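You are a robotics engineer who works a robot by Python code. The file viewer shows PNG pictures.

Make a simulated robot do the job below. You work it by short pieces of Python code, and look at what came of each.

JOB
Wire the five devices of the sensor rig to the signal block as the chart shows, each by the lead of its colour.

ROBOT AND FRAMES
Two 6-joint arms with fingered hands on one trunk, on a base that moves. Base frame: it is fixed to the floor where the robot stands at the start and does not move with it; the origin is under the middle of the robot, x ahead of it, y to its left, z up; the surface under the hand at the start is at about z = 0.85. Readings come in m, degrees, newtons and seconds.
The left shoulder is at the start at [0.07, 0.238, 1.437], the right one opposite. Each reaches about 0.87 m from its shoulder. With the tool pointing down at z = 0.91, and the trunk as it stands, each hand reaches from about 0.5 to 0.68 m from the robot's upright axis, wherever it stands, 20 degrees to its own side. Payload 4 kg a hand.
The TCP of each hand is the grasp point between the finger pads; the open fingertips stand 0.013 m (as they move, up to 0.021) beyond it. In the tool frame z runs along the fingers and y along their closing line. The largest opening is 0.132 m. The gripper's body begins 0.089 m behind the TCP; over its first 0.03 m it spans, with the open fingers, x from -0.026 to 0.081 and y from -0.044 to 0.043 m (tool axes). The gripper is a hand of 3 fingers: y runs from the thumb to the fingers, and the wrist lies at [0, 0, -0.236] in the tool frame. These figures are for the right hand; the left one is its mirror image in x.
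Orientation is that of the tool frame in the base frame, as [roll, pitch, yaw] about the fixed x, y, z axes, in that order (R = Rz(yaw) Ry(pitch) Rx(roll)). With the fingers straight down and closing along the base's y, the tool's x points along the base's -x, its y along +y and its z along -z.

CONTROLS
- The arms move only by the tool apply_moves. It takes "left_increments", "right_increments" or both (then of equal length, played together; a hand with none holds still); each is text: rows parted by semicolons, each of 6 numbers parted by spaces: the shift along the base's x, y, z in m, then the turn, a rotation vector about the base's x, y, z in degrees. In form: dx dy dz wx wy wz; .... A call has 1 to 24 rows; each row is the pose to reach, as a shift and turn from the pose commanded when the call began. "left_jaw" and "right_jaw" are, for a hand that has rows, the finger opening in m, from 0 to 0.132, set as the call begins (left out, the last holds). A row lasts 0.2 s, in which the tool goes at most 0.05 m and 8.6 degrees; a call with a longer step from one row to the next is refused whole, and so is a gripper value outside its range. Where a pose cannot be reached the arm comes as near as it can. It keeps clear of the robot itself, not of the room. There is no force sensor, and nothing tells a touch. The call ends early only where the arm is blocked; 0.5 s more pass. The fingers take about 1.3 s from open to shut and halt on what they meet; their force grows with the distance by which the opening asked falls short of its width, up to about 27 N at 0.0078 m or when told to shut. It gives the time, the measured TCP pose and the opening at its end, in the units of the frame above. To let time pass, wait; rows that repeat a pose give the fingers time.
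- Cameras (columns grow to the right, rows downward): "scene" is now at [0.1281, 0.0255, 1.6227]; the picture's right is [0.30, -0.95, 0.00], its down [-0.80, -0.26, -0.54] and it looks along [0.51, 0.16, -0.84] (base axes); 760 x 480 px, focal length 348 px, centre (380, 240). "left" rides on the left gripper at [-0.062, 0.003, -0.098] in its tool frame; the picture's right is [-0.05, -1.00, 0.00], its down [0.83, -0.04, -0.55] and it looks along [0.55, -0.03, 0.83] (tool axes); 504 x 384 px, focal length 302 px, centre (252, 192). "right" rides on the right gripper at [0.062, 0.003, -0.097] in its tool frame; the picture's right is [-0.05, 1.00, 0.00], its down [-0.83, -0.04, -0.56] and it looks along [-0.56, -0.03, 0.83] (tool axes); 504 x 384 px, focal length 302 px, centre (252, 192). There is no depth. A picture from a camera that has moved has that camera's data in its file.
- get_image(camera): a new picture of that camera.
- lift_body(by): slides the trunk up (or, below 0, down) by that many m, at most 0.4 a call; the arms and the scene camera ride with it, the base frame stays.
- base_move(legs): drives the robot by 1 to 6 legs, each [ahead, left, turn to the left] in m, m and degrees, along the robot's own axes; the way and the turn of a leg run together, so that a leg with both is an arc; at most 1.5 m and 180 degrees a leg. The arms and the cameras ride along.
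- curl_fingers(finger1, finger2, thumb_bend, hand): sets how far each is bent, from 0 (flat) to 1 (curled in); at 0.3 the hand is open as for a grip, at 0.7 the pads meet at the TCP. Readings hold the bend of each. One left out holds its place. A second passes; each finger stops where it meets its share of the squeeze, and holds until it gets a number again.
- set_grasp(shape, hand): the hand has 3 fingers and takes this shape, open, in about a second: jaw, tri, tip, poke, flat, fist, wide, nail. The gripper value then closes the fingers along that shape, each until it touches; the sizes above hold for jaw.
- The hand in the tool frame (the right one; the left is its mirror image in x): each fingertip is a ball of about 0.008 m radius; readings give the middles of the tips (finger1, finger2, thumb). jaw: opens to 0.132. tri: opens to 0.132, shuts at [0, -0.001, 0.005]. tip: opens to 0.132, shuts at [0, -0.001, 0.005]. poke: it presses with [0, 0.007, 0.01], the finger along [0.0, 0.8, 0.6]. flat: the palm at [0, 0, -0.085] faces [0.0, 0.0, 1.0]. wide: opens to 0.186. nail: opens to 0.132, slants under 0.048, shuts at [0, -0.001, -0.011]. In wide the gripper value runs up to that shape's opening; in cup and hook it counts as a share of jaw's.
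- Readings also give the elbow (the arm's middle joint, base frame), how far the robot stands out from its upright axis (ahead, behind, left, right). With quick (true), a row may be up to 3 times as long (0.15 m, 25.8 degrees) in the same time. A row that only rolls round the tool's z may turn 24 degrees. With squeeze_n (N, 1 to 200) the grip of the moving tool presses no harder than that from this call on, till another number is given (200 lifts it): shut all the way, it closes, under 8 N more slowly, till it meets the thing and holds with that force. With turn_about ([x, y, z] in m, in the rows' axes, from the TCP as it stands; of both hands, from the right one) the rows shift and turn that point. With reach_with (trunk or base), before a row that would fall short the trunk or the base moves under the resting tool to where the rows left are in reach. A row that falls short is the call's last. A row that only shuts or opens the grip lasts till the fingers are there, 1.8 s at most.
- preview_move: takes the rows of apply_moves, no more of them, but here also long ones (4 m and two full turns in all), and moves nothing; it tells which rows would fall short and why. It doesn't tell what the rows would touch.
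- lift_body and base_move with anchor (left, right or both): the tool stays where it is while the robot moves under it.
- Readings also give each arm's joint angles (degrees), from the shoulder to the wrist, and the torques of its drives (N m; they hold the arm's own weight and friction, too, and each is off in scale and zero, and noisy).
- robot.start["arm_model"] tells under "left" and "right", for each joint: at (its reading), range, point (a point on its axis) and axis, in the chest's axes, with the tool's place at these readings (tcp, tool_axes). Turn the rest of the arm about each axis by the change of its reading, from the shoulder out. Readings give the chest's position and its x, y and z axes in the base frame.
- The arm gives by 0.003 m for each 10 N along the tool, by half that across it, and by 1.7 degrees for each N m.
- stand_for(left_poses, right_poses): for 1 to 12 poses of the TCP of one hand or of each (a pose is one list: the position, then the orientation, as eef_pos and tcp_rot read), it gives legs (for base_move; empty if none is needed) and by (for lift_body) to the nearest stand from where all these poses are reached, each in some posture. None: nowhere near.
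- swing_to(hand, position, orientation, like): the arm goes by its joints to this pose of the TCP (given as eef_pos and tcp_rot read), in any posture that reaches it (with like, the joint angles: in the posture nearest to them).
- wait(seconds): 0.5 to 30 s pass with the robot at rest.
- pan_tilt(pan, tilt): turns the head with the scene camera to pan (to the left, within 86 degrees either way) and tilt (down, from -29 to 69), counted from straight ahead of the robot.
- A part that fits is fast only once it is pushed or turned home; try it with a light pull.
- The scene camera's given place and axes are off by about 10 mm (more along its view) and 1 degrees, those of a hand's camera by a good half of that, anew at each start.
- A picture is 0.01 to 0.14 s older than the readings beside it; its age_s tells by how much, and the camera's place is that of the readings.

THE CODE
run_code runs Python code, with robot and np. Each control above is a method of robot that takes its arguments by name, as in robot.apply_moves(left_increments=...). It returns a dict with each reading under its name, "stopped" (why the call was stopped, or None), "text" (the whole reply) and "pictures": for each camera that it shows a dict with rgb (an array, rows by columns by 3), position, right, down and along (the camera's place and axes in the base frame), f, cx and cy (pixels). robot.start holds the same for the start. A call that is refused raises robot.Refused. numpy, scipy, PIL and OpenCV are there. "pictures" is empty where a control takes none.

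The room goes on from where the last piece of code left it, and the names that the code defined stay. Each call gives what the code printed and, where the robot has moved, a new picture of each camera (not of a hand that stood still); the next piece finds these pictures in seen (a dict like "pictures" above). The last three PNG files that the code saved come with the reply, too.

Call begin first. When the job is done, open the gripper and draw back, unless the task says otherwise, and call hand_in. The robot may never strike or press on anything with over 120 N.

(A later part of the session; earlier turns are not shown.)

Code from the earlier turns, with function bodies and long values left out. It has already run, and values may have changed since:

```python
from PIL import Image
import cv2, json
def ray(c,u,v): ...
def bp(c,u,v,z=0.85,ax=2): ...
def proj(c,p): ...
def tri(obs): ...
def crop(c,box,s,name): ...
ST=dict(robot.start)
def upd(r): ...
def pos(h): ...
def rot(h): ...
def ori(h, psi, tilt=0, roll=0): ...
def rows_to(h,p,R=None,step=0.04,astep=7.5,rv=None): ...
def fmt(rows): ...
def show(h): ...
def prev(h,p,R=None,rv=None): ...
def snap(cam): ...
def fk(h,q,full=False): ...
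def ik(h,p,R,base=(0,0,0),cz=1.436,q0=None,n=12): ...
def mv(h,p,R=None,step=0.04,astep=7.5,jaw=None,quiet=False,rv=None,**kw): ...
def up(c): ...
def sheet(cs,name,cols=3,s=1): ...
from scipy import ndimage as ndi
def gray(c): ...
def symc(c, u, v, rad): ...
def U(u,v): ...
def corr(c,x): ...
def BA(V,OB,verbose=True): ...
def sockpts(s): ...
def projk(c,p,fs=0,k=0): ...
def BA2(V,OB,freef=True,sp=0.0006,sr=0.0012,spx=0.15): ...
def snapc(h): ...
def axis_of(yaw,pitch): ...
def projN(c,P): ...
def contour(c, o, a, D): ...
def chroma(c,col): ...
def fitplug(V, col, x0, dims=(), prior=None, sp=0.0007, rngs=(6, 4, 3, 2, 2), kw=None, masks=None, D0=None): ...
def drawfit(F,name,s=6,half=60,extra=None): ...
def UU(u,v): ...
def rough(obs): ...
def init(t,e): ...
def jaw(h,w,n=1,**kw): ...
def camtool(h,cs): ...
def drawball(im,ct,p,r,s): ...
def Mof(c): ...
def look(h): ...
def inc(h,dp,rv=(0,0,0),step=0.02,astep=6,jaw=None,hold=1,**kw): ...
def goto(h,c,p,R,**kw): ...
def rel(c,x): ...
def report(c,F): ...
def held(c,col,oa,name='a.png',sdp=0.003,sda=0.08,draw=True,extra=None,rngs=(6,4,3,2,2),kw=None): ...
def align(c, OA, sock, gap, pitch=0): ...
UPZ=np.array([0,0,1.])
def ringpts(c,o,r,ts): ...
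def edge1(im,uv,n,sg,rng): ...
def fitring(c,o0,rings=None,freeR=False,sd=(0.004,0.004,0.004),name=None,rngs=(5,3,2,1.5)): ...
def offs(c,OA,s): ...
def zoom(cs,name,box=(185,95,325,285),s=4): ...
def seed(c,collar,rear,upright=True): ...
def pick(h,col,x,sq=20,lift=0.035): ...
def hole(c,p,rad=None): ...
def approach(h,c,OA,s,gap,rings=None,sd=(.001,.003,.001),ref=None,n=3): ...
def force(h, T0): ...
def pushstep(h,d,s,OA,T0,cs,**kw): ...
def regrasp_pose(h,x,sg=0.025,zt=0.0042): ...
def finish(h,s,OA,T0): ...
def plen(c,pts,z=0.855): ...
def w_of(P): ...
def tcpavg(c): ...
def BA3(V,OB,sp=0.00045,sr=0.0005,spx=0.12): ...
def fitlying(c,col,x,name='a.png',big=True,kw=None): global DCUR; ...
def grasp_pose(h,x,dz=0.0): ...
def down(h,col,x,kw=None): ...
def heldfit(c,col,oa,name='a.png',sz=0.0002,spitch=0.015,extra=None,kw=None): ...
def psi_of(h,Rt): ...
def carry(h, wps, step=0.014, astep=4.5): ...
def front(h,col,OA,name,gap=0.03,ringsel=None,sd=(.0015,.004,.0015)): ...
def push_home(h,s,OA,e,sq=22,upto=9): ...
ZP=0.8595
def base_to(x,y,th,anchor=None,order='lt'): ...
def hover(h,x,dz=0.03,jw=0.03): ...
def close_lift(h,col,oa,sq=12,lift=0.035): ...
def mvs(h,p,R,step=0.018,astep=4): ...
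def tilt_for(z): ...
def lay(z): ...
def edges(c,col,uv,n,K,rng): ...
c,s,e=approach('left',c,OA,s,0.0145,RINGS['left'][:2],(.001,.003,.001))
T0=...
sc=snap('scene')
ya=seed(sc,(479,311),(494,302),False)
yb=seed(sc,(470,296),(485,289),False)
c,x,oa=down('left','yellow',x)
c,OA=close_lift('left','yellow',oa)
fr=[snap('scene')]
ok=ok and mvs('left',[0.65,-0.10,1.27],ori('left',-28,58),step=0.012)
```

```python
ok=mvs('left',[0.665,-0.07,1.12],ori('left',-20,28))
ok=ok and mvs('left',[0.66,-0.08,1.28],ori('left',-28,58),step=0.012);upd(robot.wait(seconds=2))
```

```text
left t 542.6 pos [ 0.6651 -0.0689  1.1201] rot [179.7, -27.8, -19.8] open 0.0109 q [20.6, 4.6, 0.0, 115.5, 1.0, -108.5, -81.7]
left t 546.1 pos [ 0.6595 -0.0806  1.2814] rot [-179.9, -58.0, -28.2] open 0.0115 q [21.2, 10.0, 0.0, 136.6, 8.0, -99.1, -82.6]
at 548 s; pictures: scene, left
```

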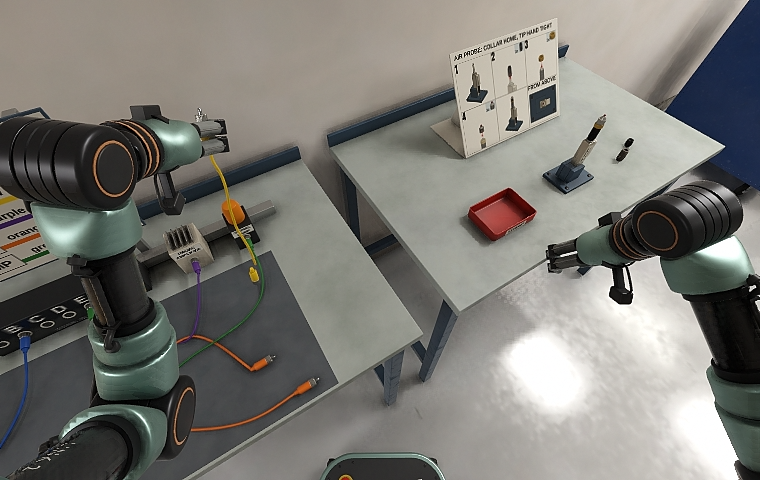

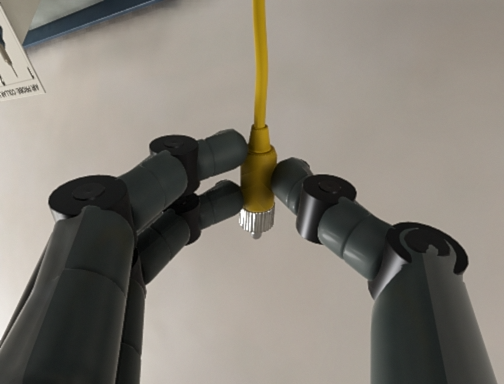

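```python
base_to(0.0,0.40,3,order='tl');upd(robot.wait(seconds=3));show('left')
```

```text
base [-0.0019, 0.4032, 2.8] None []
left t 559.7 pos [0.5499 0.6875 1.2801] rot [-179.9, -58.1, 2.8] open 0.0101 q [21.0, 10.2, 0.0, 136.6, 8.1, -98.9, -82.5]
at 560 s; pictures: scene, right, left
```

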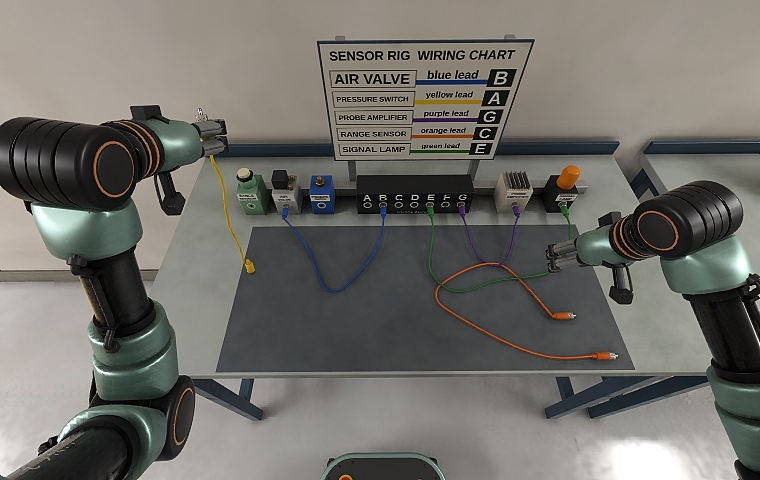

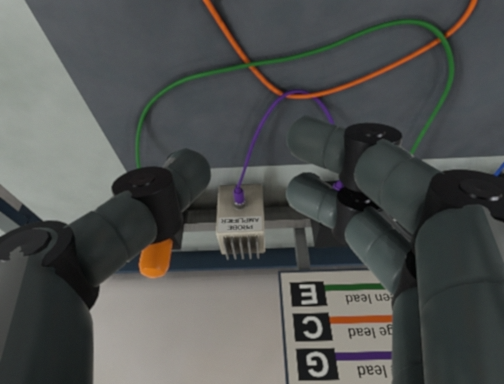

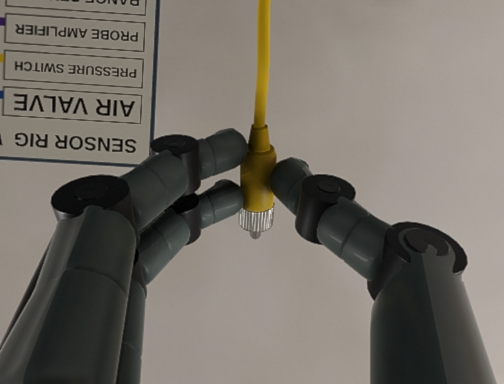

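```python
def tl(z): return float(np.interp(z,[0.93,1.03,1.12,1.2,1.28],[2,14,30,44,58]))
fr=[]
p=pos('left');ok=mvs('left',[p[0]+0.01,p[1]-0.01,1.195],ori('left',3,tl(1.195)),step=0.01);fr.append(snap('scene'))
for leg,z in (([0.045,-0.06,0],1.13),([0.045,-0.06,0],1.04),([0.035,-0.04,0],0.95)):
    if not ok: break
    upd(robot.base_move(legs=[leg]));p=pos('left')
    ok=mvs('left',[p[0],p[1]-0.008,z],ori('left',3,tl(z)),step=0.01);fr.append(snap('scene'))
Image.fromarray(np.hstack([k['rgb'][120:420,100:400] for k in fr])).resize((1800,450)).save('a.png');print(ST['robot x, y, heading'])
```

```text
left t 565.4 pos [0.5588 0.6754 1.1948] rot [179.9, -43.0, 2.8] open 0.0103 q [20.3, 3.5, 0.0, 126.1, 3.4, -103.1, -87.8]
left t 570.1 pos [0.6089 0.6102 1.1328] rot [-179.7, -31.9, 2.7] open 0.0104 q [20.3, 0.1, 0.0, 117.0, 0.0, -105.3, -90.1]
left t 574.2 pos [0.658  0.5439 1.0403] rot [-179.9, -16.0, 3.3] open 0.0102 q [22.6, -1.6, 0.0, 98.9, -1.7, -105.4, -89.9]
left t 578.5 pos [0.6943 0.4958 0.9519] rot [180.0, -4.6, 3.3] open 0.0103 q [26.1, -2.2, 0.0, 78.5, -2.1, -99.7, -89.1]
[0.1353, 0.2473, 2.9]
at 579 s; pictures: scene, right, left, a.png
```

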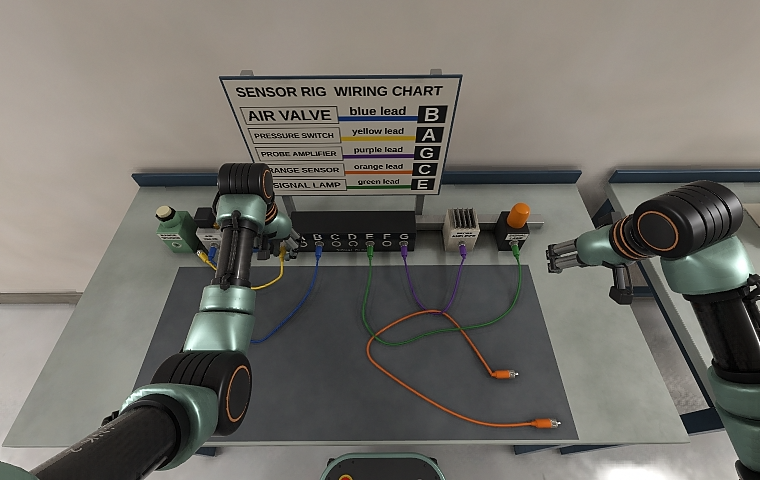

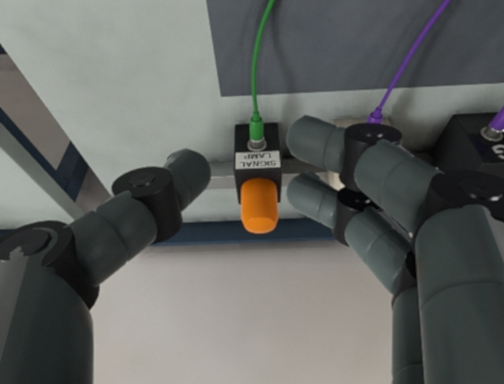

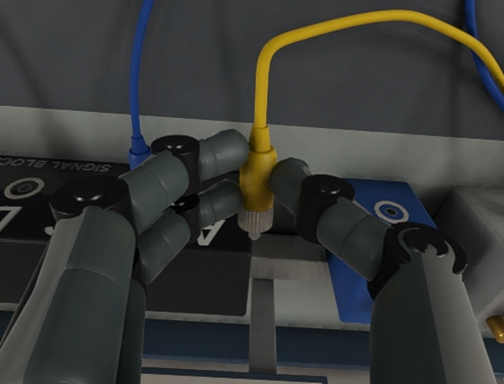

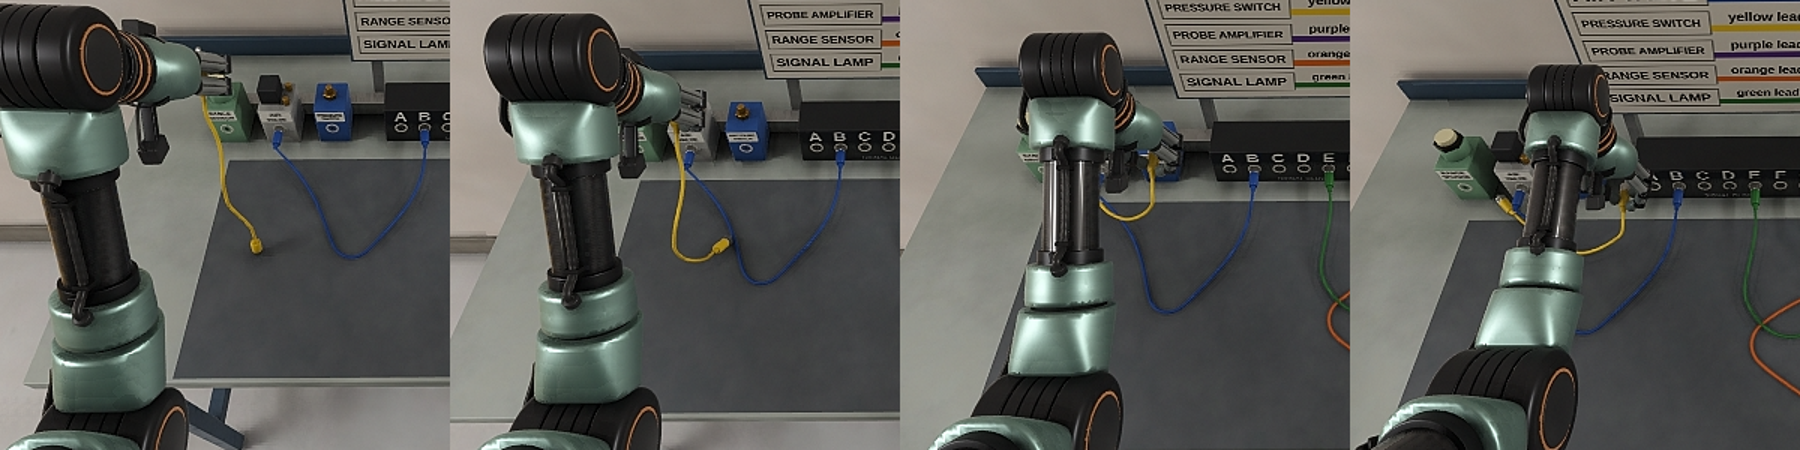

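```python
sc=snap('scene');crop(sc,(150,200,350,350),7,'a.png')
c=look('left');OA1=heldfit(c,'yellow',OA,'b.png',sz=0.001,spitch=0.08)
```

```text
in tool mm [26.96 -0.35  7.25] axis [ 0.997 -0.02  -0.072] | world [0.722  0.4978 0.9468] [4.37 8.79] sd [0.43 0.07 0.4 ] [0.12 0.41] cost 0.25
at 580 s; pictures: a.png, b.png
```

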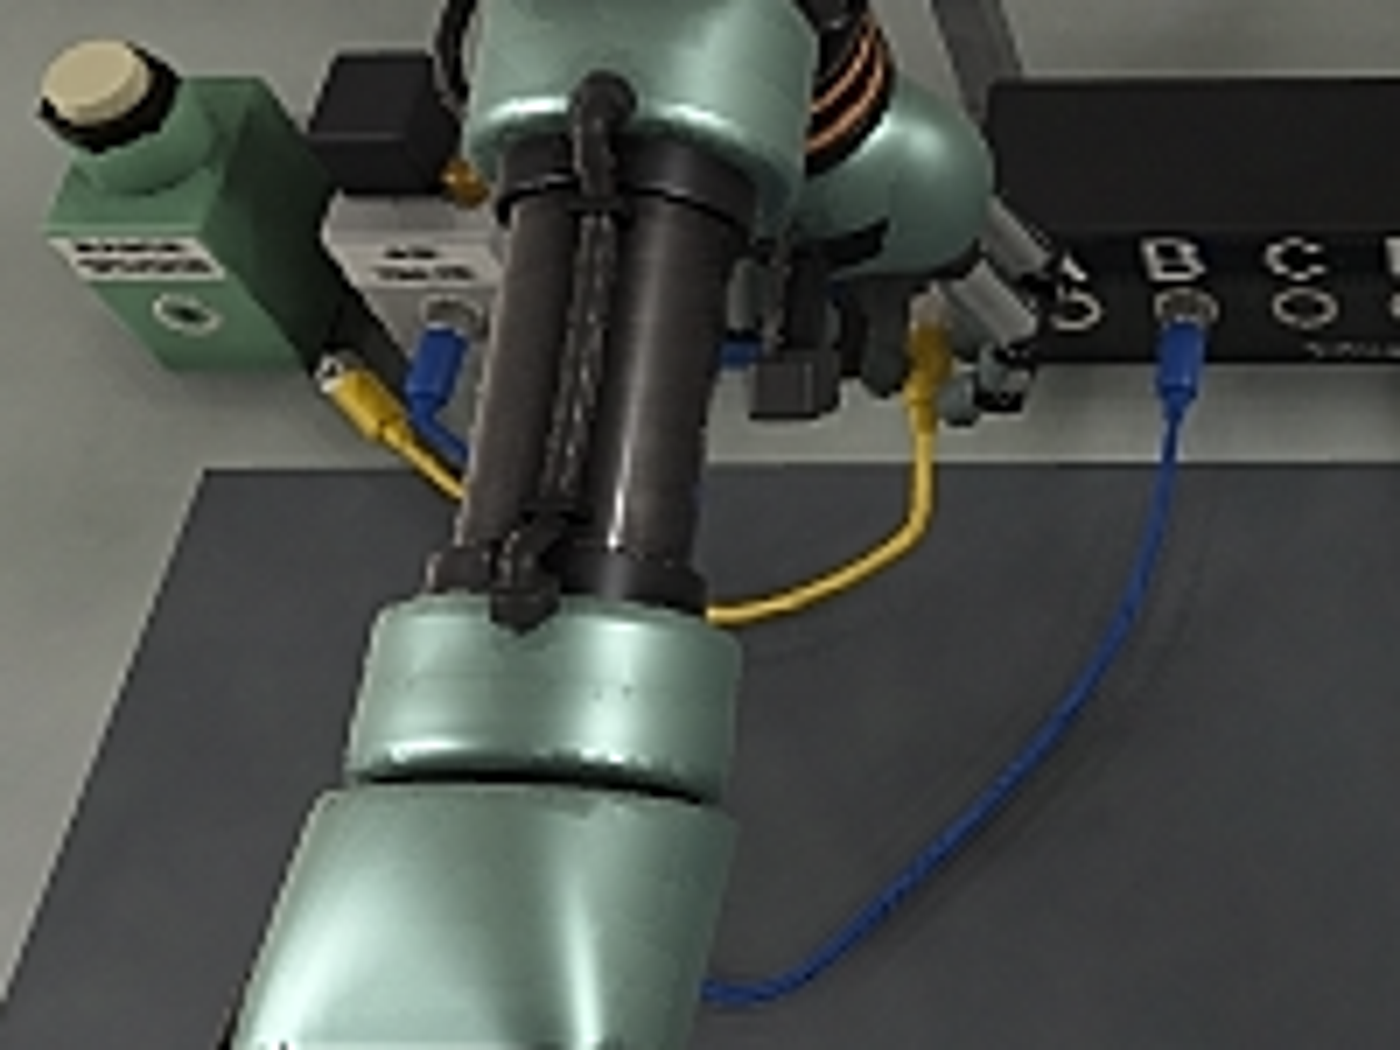

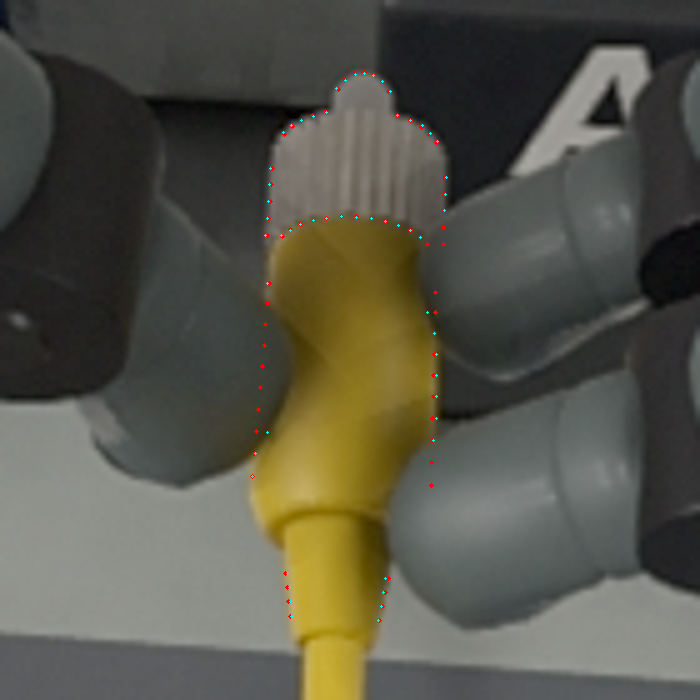

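```python
mvs('left',[0.64,0.52,0.90],ori('left',3,2.5),step=0.01)
c=look('left');T0=np.array(ST['left_joint torques'])
inc('left',[0,0,0.868-c['tcp'][2]],step=0.006);print(force('left',T0))
jaw('left',0.03,n=5)
inc('left',[0,0,0.025],step=0.007)
c=look('left');sheet([c],'a.png',1,2)
```

```text
left t 582.0 pos [0.6403 0.5215 0.8983] rot [-179.8, -2.5, 2.6] open 0.0101 q [16.9, 1.6, 0.0, 82.5, 1.4, -96.8, -90.3]
[-0.1  0.   0.6]
open 0.03 [0.61, 0.61, 0.61] [[-0.0125, 0.0227, 0.0054], [0.0115, 0.0226, 0.0049], [0.0001, -0.0241, 0.0038]] None
at 587 s; pictures: scene, left, a.png
```

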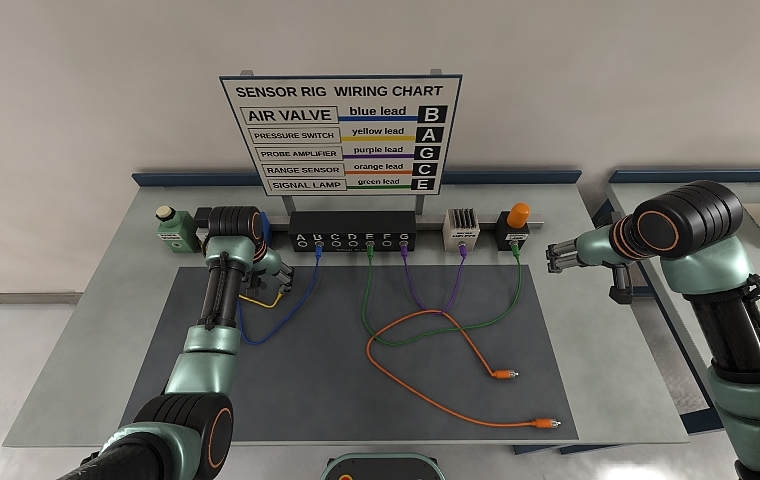

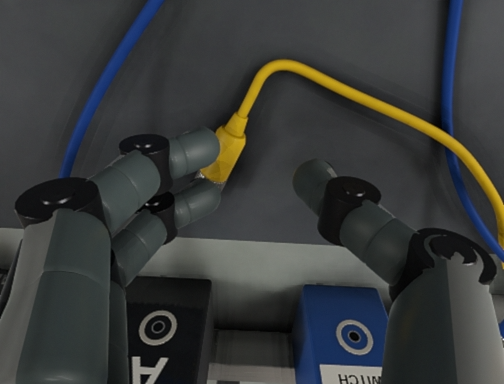

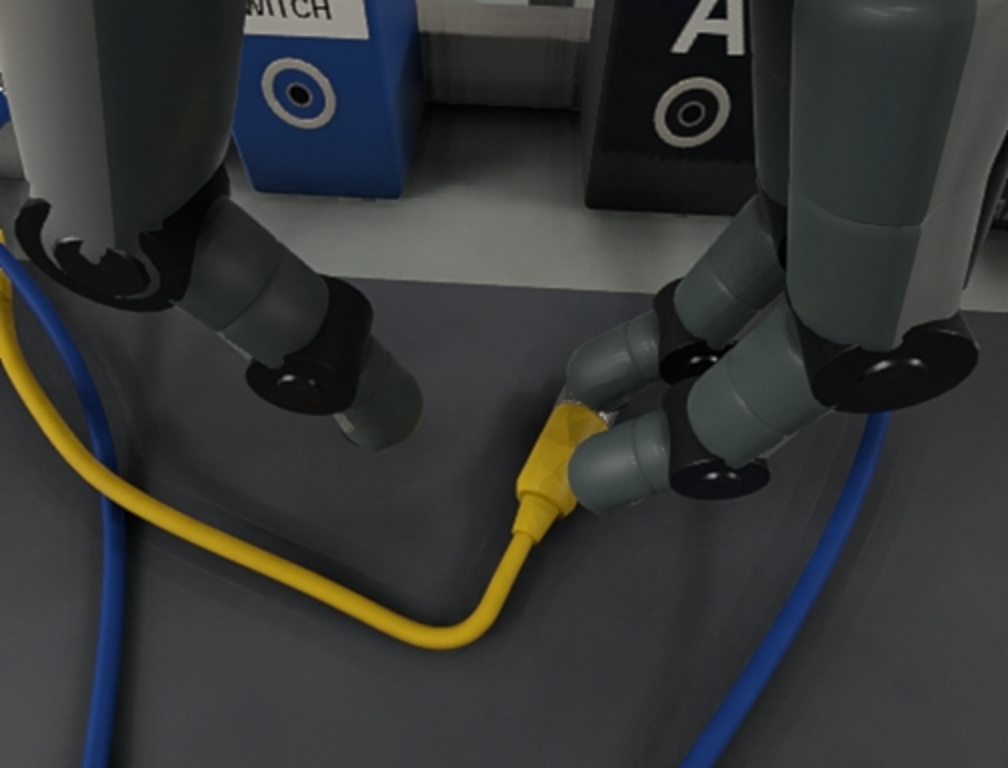

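```python
mv('left',[0.62,0.62,0.975],ori('left',20,3),jaw=0.08)
c=look('left');sheet([c],'a.png',1,2.5)
```

```text
left t 588.6 pos [0.6193 0.6208 0.9742] rot [179.8, -2.9, 20.3] open 0.0785 q [16.1, 19.2, 0.0, 94.4, 18.8, -107.2, -71.3]
at 589 s; pictures: scene, left, a.png
```

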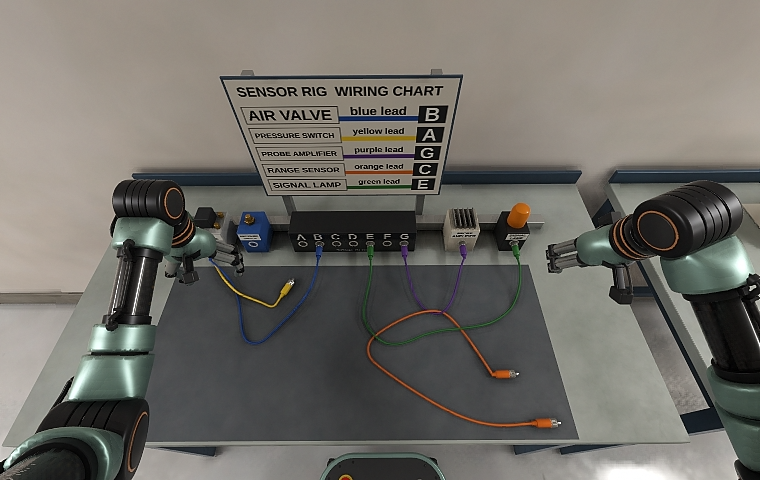

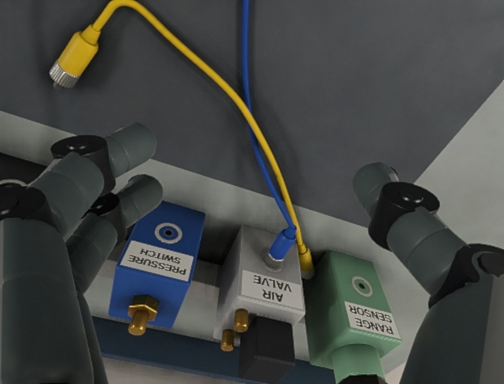

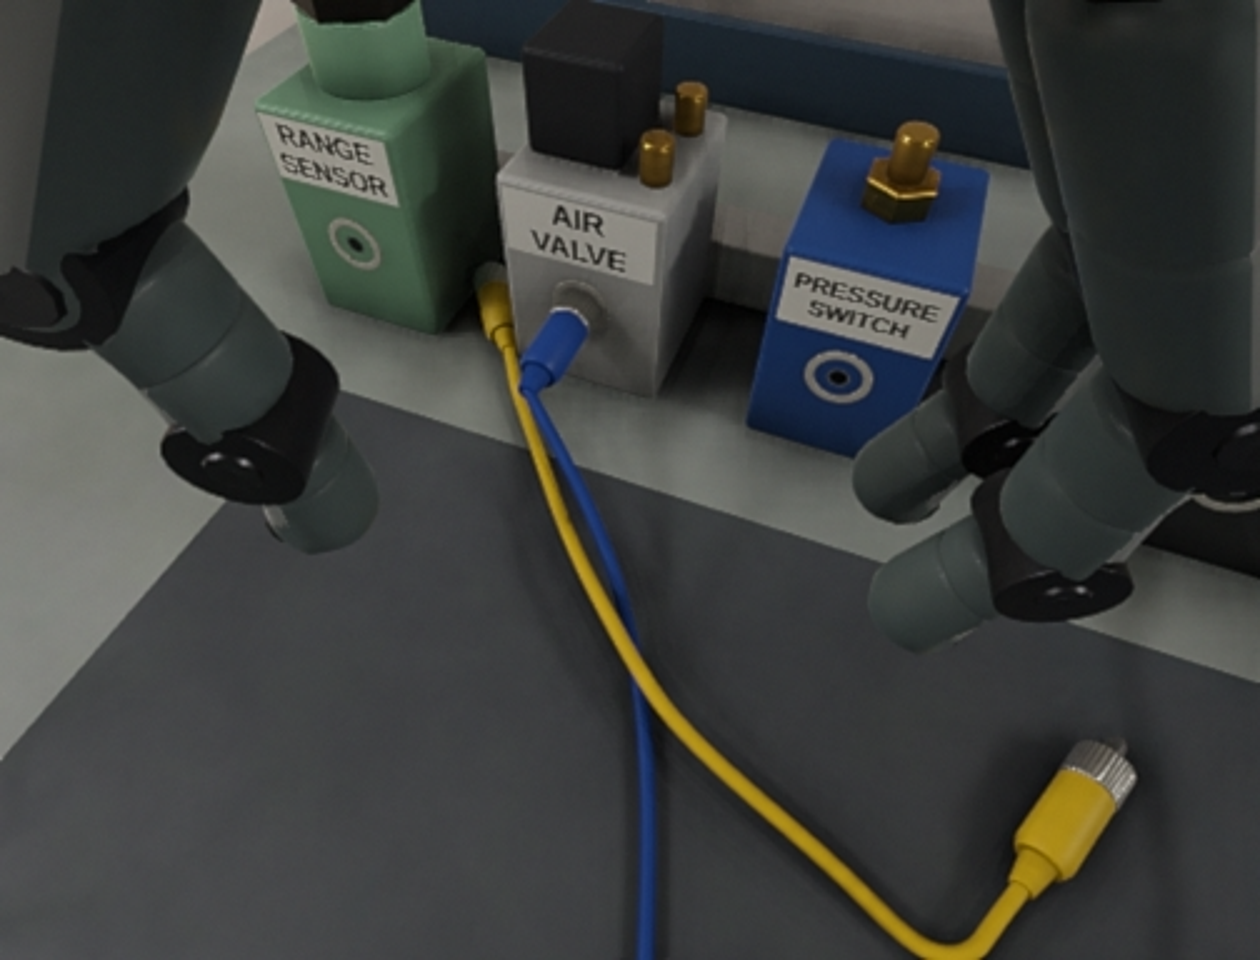

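```python
x=fitlying(c,'yellow',seed(c,(1098/2.5,772/2.5),(1032/2.5,878/2.5)))
c=hover('left',x,0.03,0.03);x=fitlying(c,'yellow',x)
c,x,oa=down('left','yellow',x)
c,OA=close_lift('left','yellow',oa)
```

```text
in tool mm [ -3.48 138.2  115.96] axis [0.729 0.684 0.014] | world [0.6705 0.4913 0.8595] [-22.9   1.5] sd [0.13 0.11 0.2 ] [0.15 0.27] cost 0.07
   radii 7.52 7.89
left t 590.5 pos [0.6466 0.5    0.8955] rot [179.1, -2.1, -23.0] open 0.0296 q [18.5, -0.5, 0.0, 79.5, 1.3, -96.3, -115.6]
in tool mm [24.92  8.82 36.61] axis [0.994 0.107 0.013] | world [0.6673 0.4809 0.8594] [-29.24   1.41] sd [0.13 0.08 0.19] [0.11 0.26] cost 0.12
   radii 7.55 7.95
in tool mm [27.29  2.65 23.16] axis [0.999 0.043 0.021] | world [0.6694 0.4767 0.8594] [-32.15   1.5 ] sd [0.14 0.09 0.19] [0.11 0.26] cost 0.12
   radii 7.51 7.99
in tool mm [24.79 -1.7   7.44] axis [0.995 0.095 0.019] | world [0.6699 0.4777 0.8595] [-37.14   1.49] sd [0.27 0.16 0.2 ] [0.17 0.28] cost 0.72
   radii 7.4 10.53
   d [ 1.8  3.1 -1.4] F [ 0.2 -1.3 -4.7] z 0.8659
in tool mm [23.02 -0.42  7.14] axis [0.998 0.068 0.018] | world [0.6687 0.4801 0.8595] [-35.68   1.57] sd [0.24 0.13 0.2 ] [0.18 0.27] cost 0.77
   radii 7.53 12.41
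   d [-0.8  2.3 -1.1] F [ 0.4 -0.2 -3.2] z 0.8656
in tool mm [25.79 -2.55  6.74] axis [ 1.    -0.013  0.018] | world [0.6712 0.4818 0.8595] [-31.01   1.46] sd [0.24 0.13 0.2 ] [0.16 0.28] cost 0.76
   radii 6.22 9.33
   d [ 1.6  1.  -0.6] F [-0.5  0.7 -2.7] z 0.8651
open 0.0072 [0.71, 0.67, 0.67] [[-0.0121, 0.0048, 0.0055], [0.0117, 0.0136, 0.0048], [0.0006, -0.0133, 0.003]] None
settled 0.0072 [[-0.0121, 0.0048, 0.0055], [0.0117, 0.0136, 0.0048], [0.0006, -0.0133, 0.003]]
in tool mm [25.32  1.21  6.81] axis [0.997 0.076 0.019] | world [0.6684 0.479  0.8591] [-36.09   1.47] sd [0.21 0.14 0.2 ] [0.17 0.63] cost 0.97
BAD GRIP
at 598 s; pictures: scene, left, a.png, b.png, c.png
```

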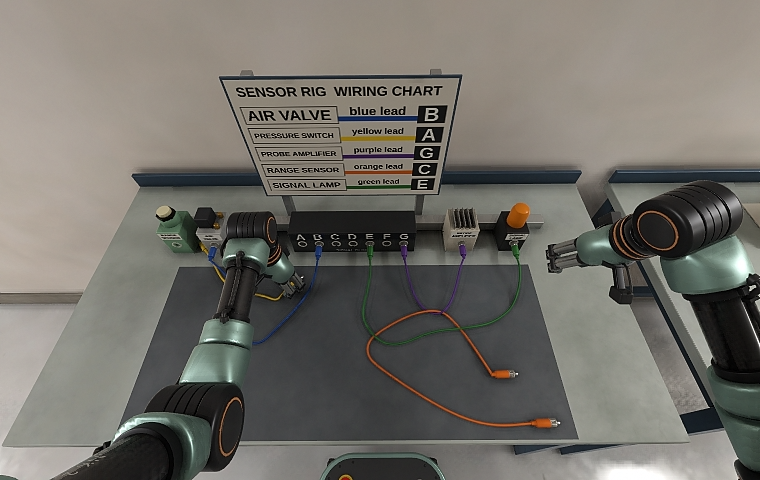

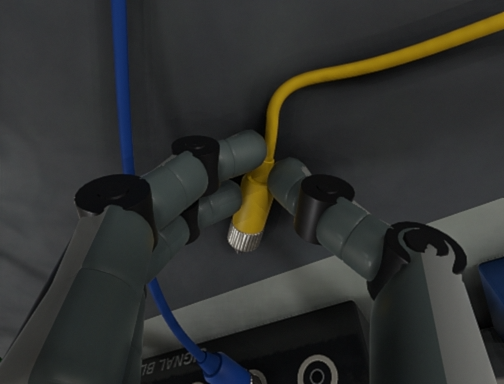

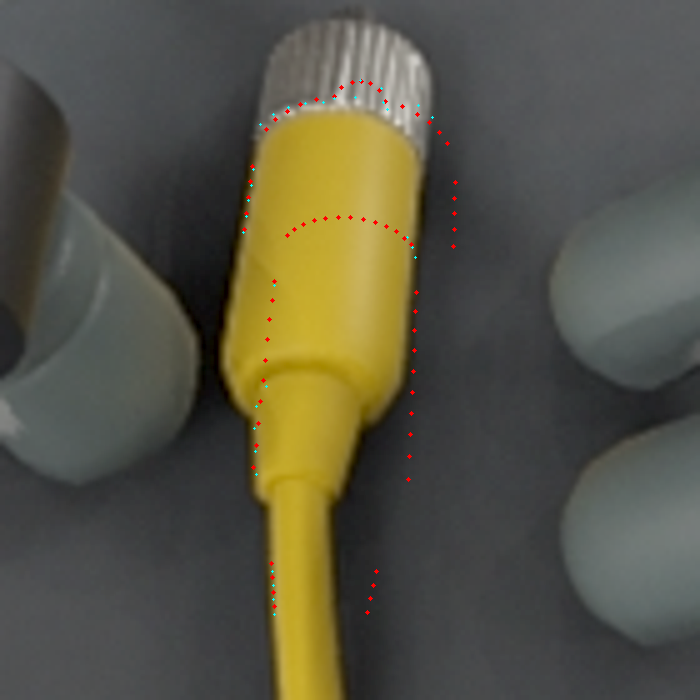

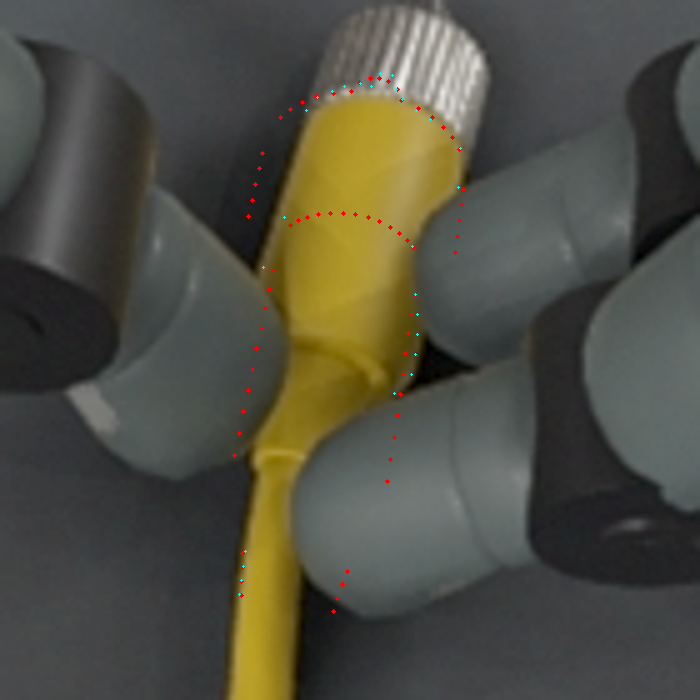

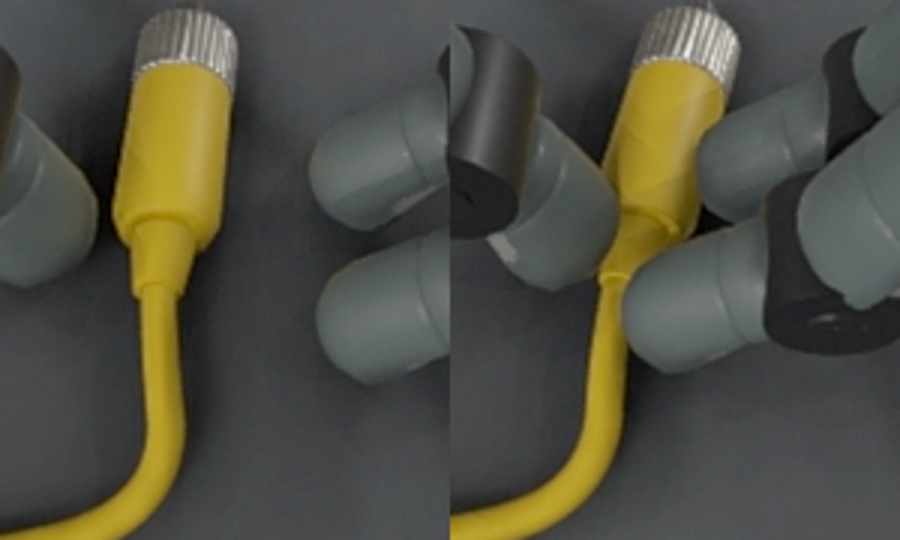

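```python
def reseed(c,col,x):
    x=np.array(x);ch=ndi.gaussian_filter(chroma(c,col),1);thr=dict(yellow=45,orange=40,green=14,blue=25,purple=18)[col]
    ctr=x[:3]-axis_of(x[3],0)*0.024;d=np.linalg.norm(ctr-c['position']);r=max(3,int(0.0056*302/d))
    m=cv2.morphologyEx((ch>thr).astype(np.uint8),cv2.MORPH_OPEN,cv2.getStructuringElement(cv2.MORPH_ELLIPSE,(2*r+1,)*2))
    lab,n=ndi.label(m)
    if n==0: return x
    cm=np.array(ndi.center_of_mass(m,lab,range(1,n+1)))[:,::-1]+.5;k=np.argmin(np.linalg.norm(cm-proj(c,ctr),axis=1))
    q=bp(c,*cm[k],ZP)
    if np.linalg.norm(q-ctr)>0.04: return x
    x[:3]=q+axis_of(x[3],0)*0.0245;return x
def down(h,col,x,kw=None):
    x=np.array(x)
    c=look(h);goto(h,c,*grasp_pose(h,x,0.016),step=0.012)
    c=look(h);x=fitlying(c,col,reseed(c,col,x),big=(10,8,6,4,3,2,2),kw=kw);T0=np.array(ST[h+'_joint torques'])
    goto(h,c,*grasp_pose(h,x,0.0004),step=0.006)
    for k in range(4):
        c=look(h);x=fitlying(c,col,reseed(c,col,x),big=(10,8,6,4,3,2,2),kw=kw);oa=rel(c,x);Fz=force(h,T0)
        p,R=grasp_pose(h,x);d=p-c['tcp'];rv=(R*c['Rt'].inv()).as_rotvec(degrees=True);print('   d',np.round(d*1e3,1),'yaw',round(rv[2],1),'F',Fz,'z',round(c['tcp'][2],4))
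        if Fz[2]<-1.2 or d[2]>-0.0006: d[2]=0
        if k==3 or (d[2]==0 and np.linalg.norm(d[:2])<0.0013 and abs(rv[2])<4): break
        if np.linalg.norm(d[:2])>0.003: inc(h,UPZ*0.002,hold=0);inc(h,[d[0],d[1],0],[0,0,rv[2]],hold=0);inc(h,[0,0,d[2]-0.002])
        else: inc(h,d,[0,0,rv[2]])
    return c,x,oa
jaw('left',0.032,n=5);inc('left',UPZ*0.016,step=0.006)
c=look('left');x=fitlying(c,'yellow',reseed(c,'yellow',x));x=fitlying(c,'yellow',x)
upd(robot.wait(seconds=3));c=look('left');x=fitlying(c,'yellow',reseed(c,'yellow',x))
```

```text
open 0.0317 [0.6, 0.6, 0.61] [[-0.012, 0.0252, 0.0047], [0.0117, 0.0243, 0.0055], [-0.0003, -0.0236, 0.0043]] None
in tool mm [38.6  -3.59 21.98] axis [1.    0.02  0.016] | world [0.6834 0.477  0.8595] [-32.91   1.56] sd [0.16 0.1  0.19] [0.11 0.26] cost 0.11
   radii 7.5 7.93
in tool mm [38.6  -3.59 21.98] axis [1.    0.02  0.016] | world [0.6834 0.477  0.8595] [-32.91   1.56] sd [0.16 0.1  0.19] [0.11 0.26] cost 0.11
   radii 7.5 7.93
in tool mm [38.57 -3.54 22.  ] axis [1.    0.02  0.017] | world [0.6834 0.477  0.8595] [-32.91   1.55] sd [0.16 0.1  0.19] [0.11 0.27] cost 0.09
   radii 7.49 7.95
at 605 s; pictures: scene, left, a.png
```

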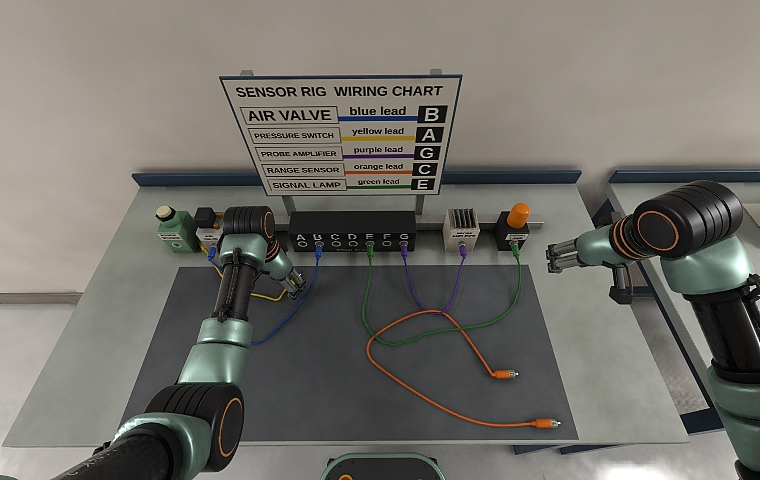

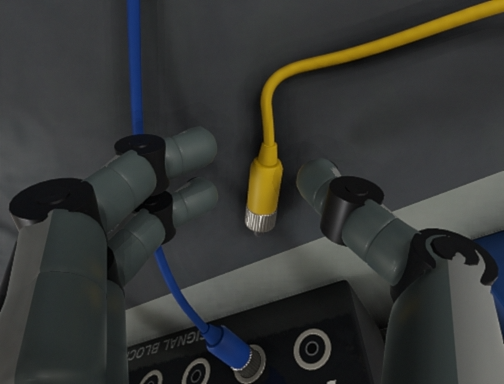

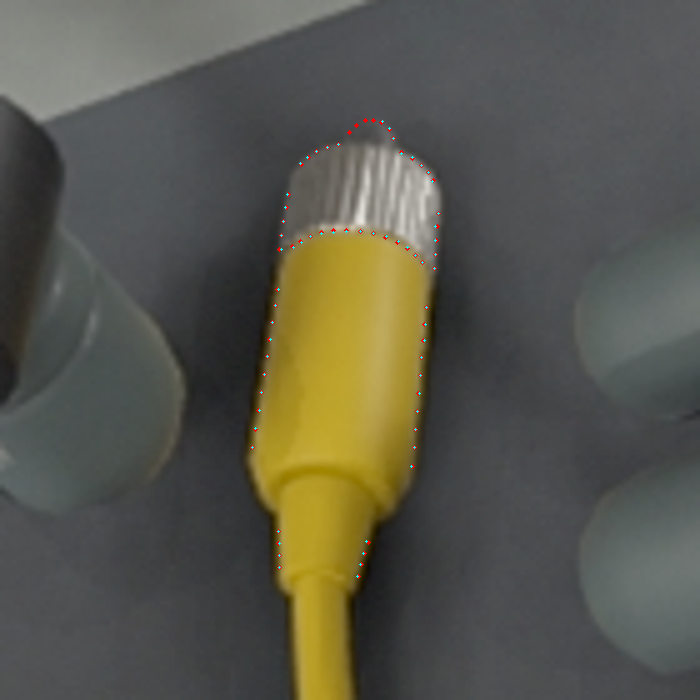

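```python
jaw('left',0.028,n=3)
c,x,oa=down('left','yellow',x)
c,OA=close_lift('left','yellow',oa)
if 0.009<ST['left_opening']<0.013: carry('left',[(0.61,0.47,0.905,20),(0.60,0.46,0.905,14)],step=0.008,astep=3)
```

```text
open 0.0276 [0.62, 0.62, 0.61] [[-0.0118, 0.0216, 0.004], [0.0116, 0.0216, 0.0053], [0.0003, -0.0233, 0.0046]] None
in tool mm [24.58 -1.38 22.1 ] axis [ 1.    -0.002  0.019] | world [0.6836 0.4768 0.8594] [-32.81   1.47] sd [0.14 0.09 0.19] [0.11 0.27] cost 0.12
   radii 7.48 8.02
in tool mm [24.38 -0.17  7.17] axis [ 1.    -0.004  0.018] | world [0.6834 0.4775 0.8594] [-32.7    1.45] sd [0.15 0.1  0.19] [0.1  0.26] cost 0.14
   radii 7.53 7.99
   d [-0.7 -0.1 -1. ] yaw 0.2 F [ 0.2  0.2 -1.5] z 0.8655
open 0.0095 [0.67, 0.68, 0.67] [[-0.0117, 0.0136, 0.0043], [0.0118, 0.0121, 0.0046], [0.0002, -0.0144, 0.004]] None
settled 0.0095 [[-0.0117, 0.0136, 0.0043], [0.0118, 0.0121, 0.0046], [0.0002, -0.0144, 0.004]]
in tool mm [24.72 -1.48  7.31] axis [ 0.997 -0.07   0.014] | world [0.6843 0.4787 0.8593] [-28.88   1.62] sd [0.18 0.1  0.18] [0.11 0.44] cost 0.28
in tool mm [24.46 -1.48  7.53] axis [ 0.997 -0.071  0.034] | world [0.6842 0.4771 0.8935] [-28.94   0.6 ] sd [0.17 0.12 0.19] [0.13 0.33] cost 0.56
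opening 0.0094 [[-0.0117, 0.0136, 0.0043], [0.0118, 0.0121, 0.0046], [0.0002, -0.0144, 0.004]]
[0.61  0.471 0.906] -13 0.0094 [11.0, -5.6, 0.0, 91.1, -4.4, -99.8, -105.8]
[0.599 0.459 0.904] 1 0.0094 [9.0, -8.0, 0.0, 93.0, -7.2, -99.5, -92.2]
at 615 s; pictures: scene, left, a.png, b.png, c.png
```

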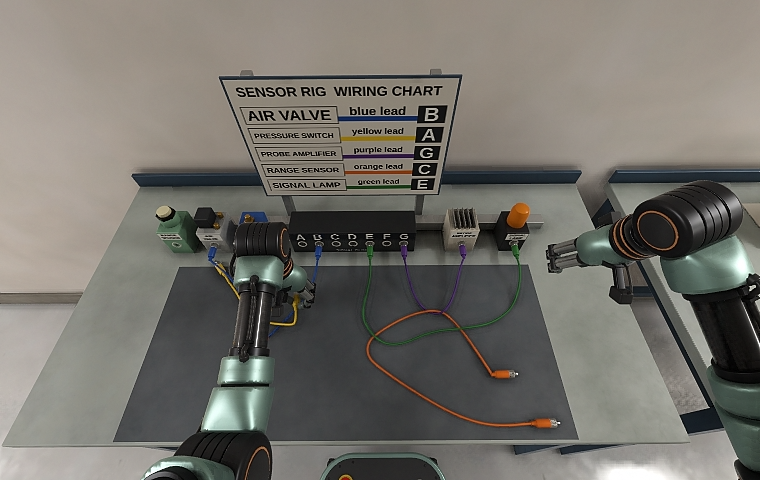

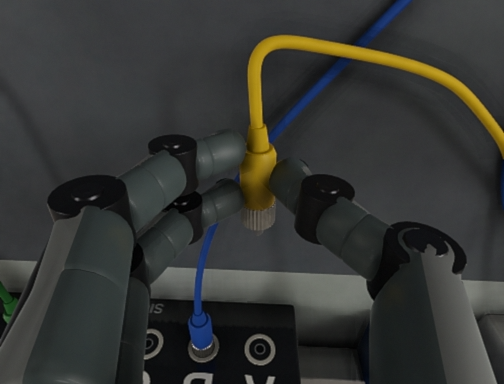

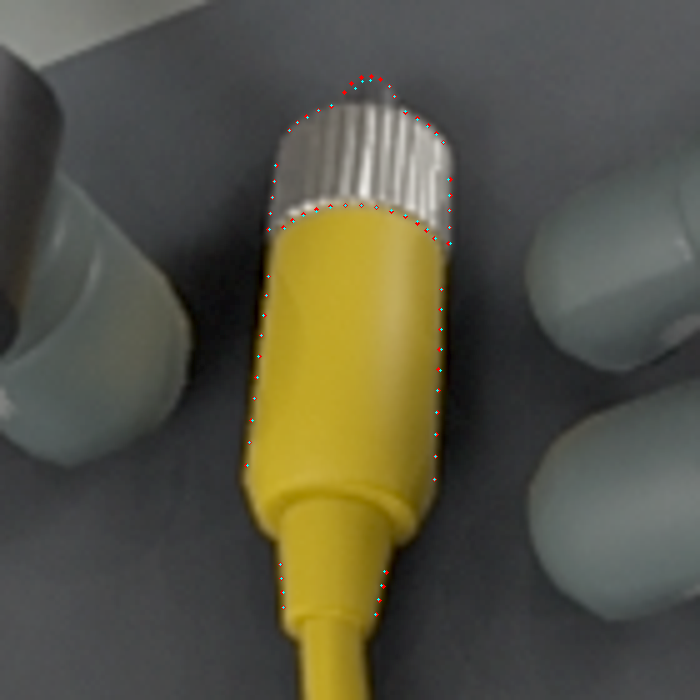

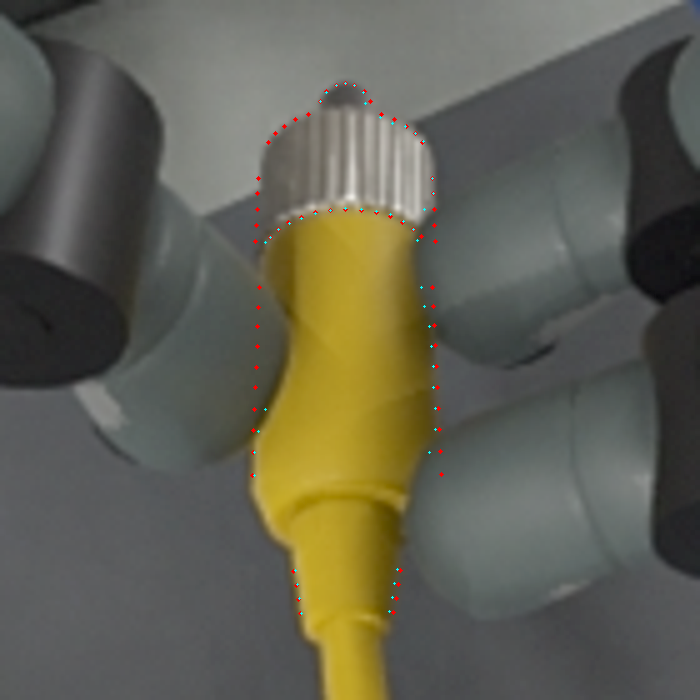

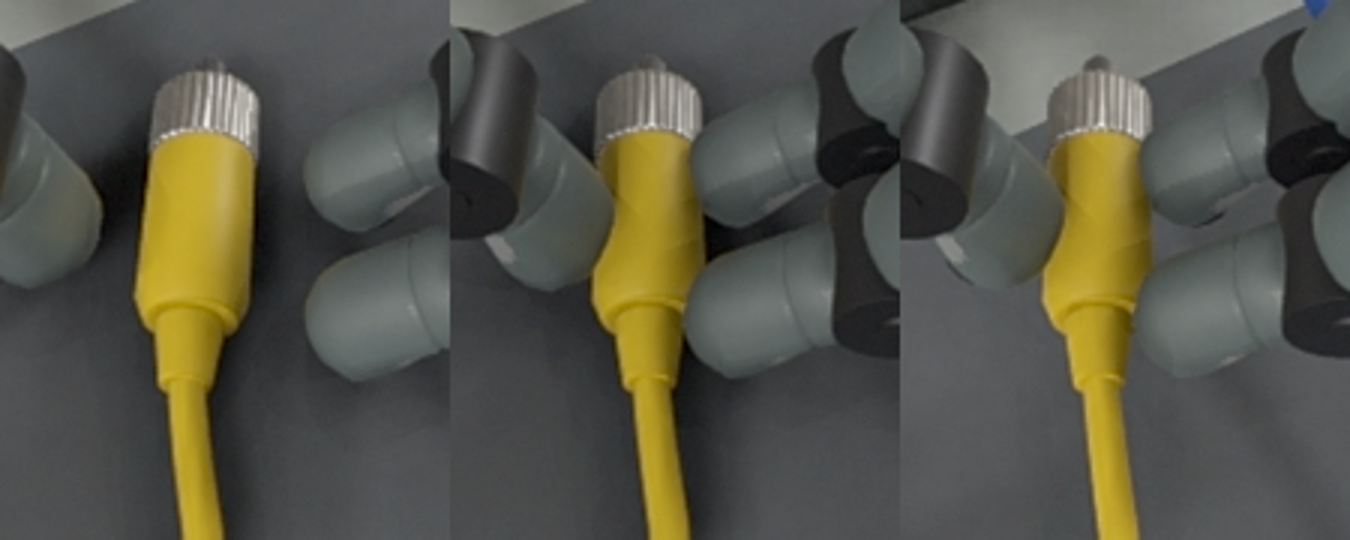

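```python
upd(robot.base_move(legs=[[-0.09,-0.04,0]]));show('left');f1=snap('scene')
upd(robot.base_move(legs=[[0,-0.06,0]]));show('left');f2=snap('scene')
Image.fromarray(np.hstack([k['rgb'][180:400,100:400] for k in (f1,f2)])).resize((1800,660),Image.BICUBIC).save('a.png')
```

```text
left t 616.6 pos [0.512  0.4145 0.9039] rot [179.3, -2.6, 0.9] open 0.0094 q [9.2, -8.0, 0.0, 92.8, -7.1, -99.4, -92.2]
left t 618.4 pos [0.5153 0.3523 0.9036] rot [179.4, -2.6, 0.9] open 0.0092 q [9.0, -8.0, 0.0, 93.0, -7.1, -99.5, -92.3]
at 619 s; pictures: scene, right, left, a.png
```

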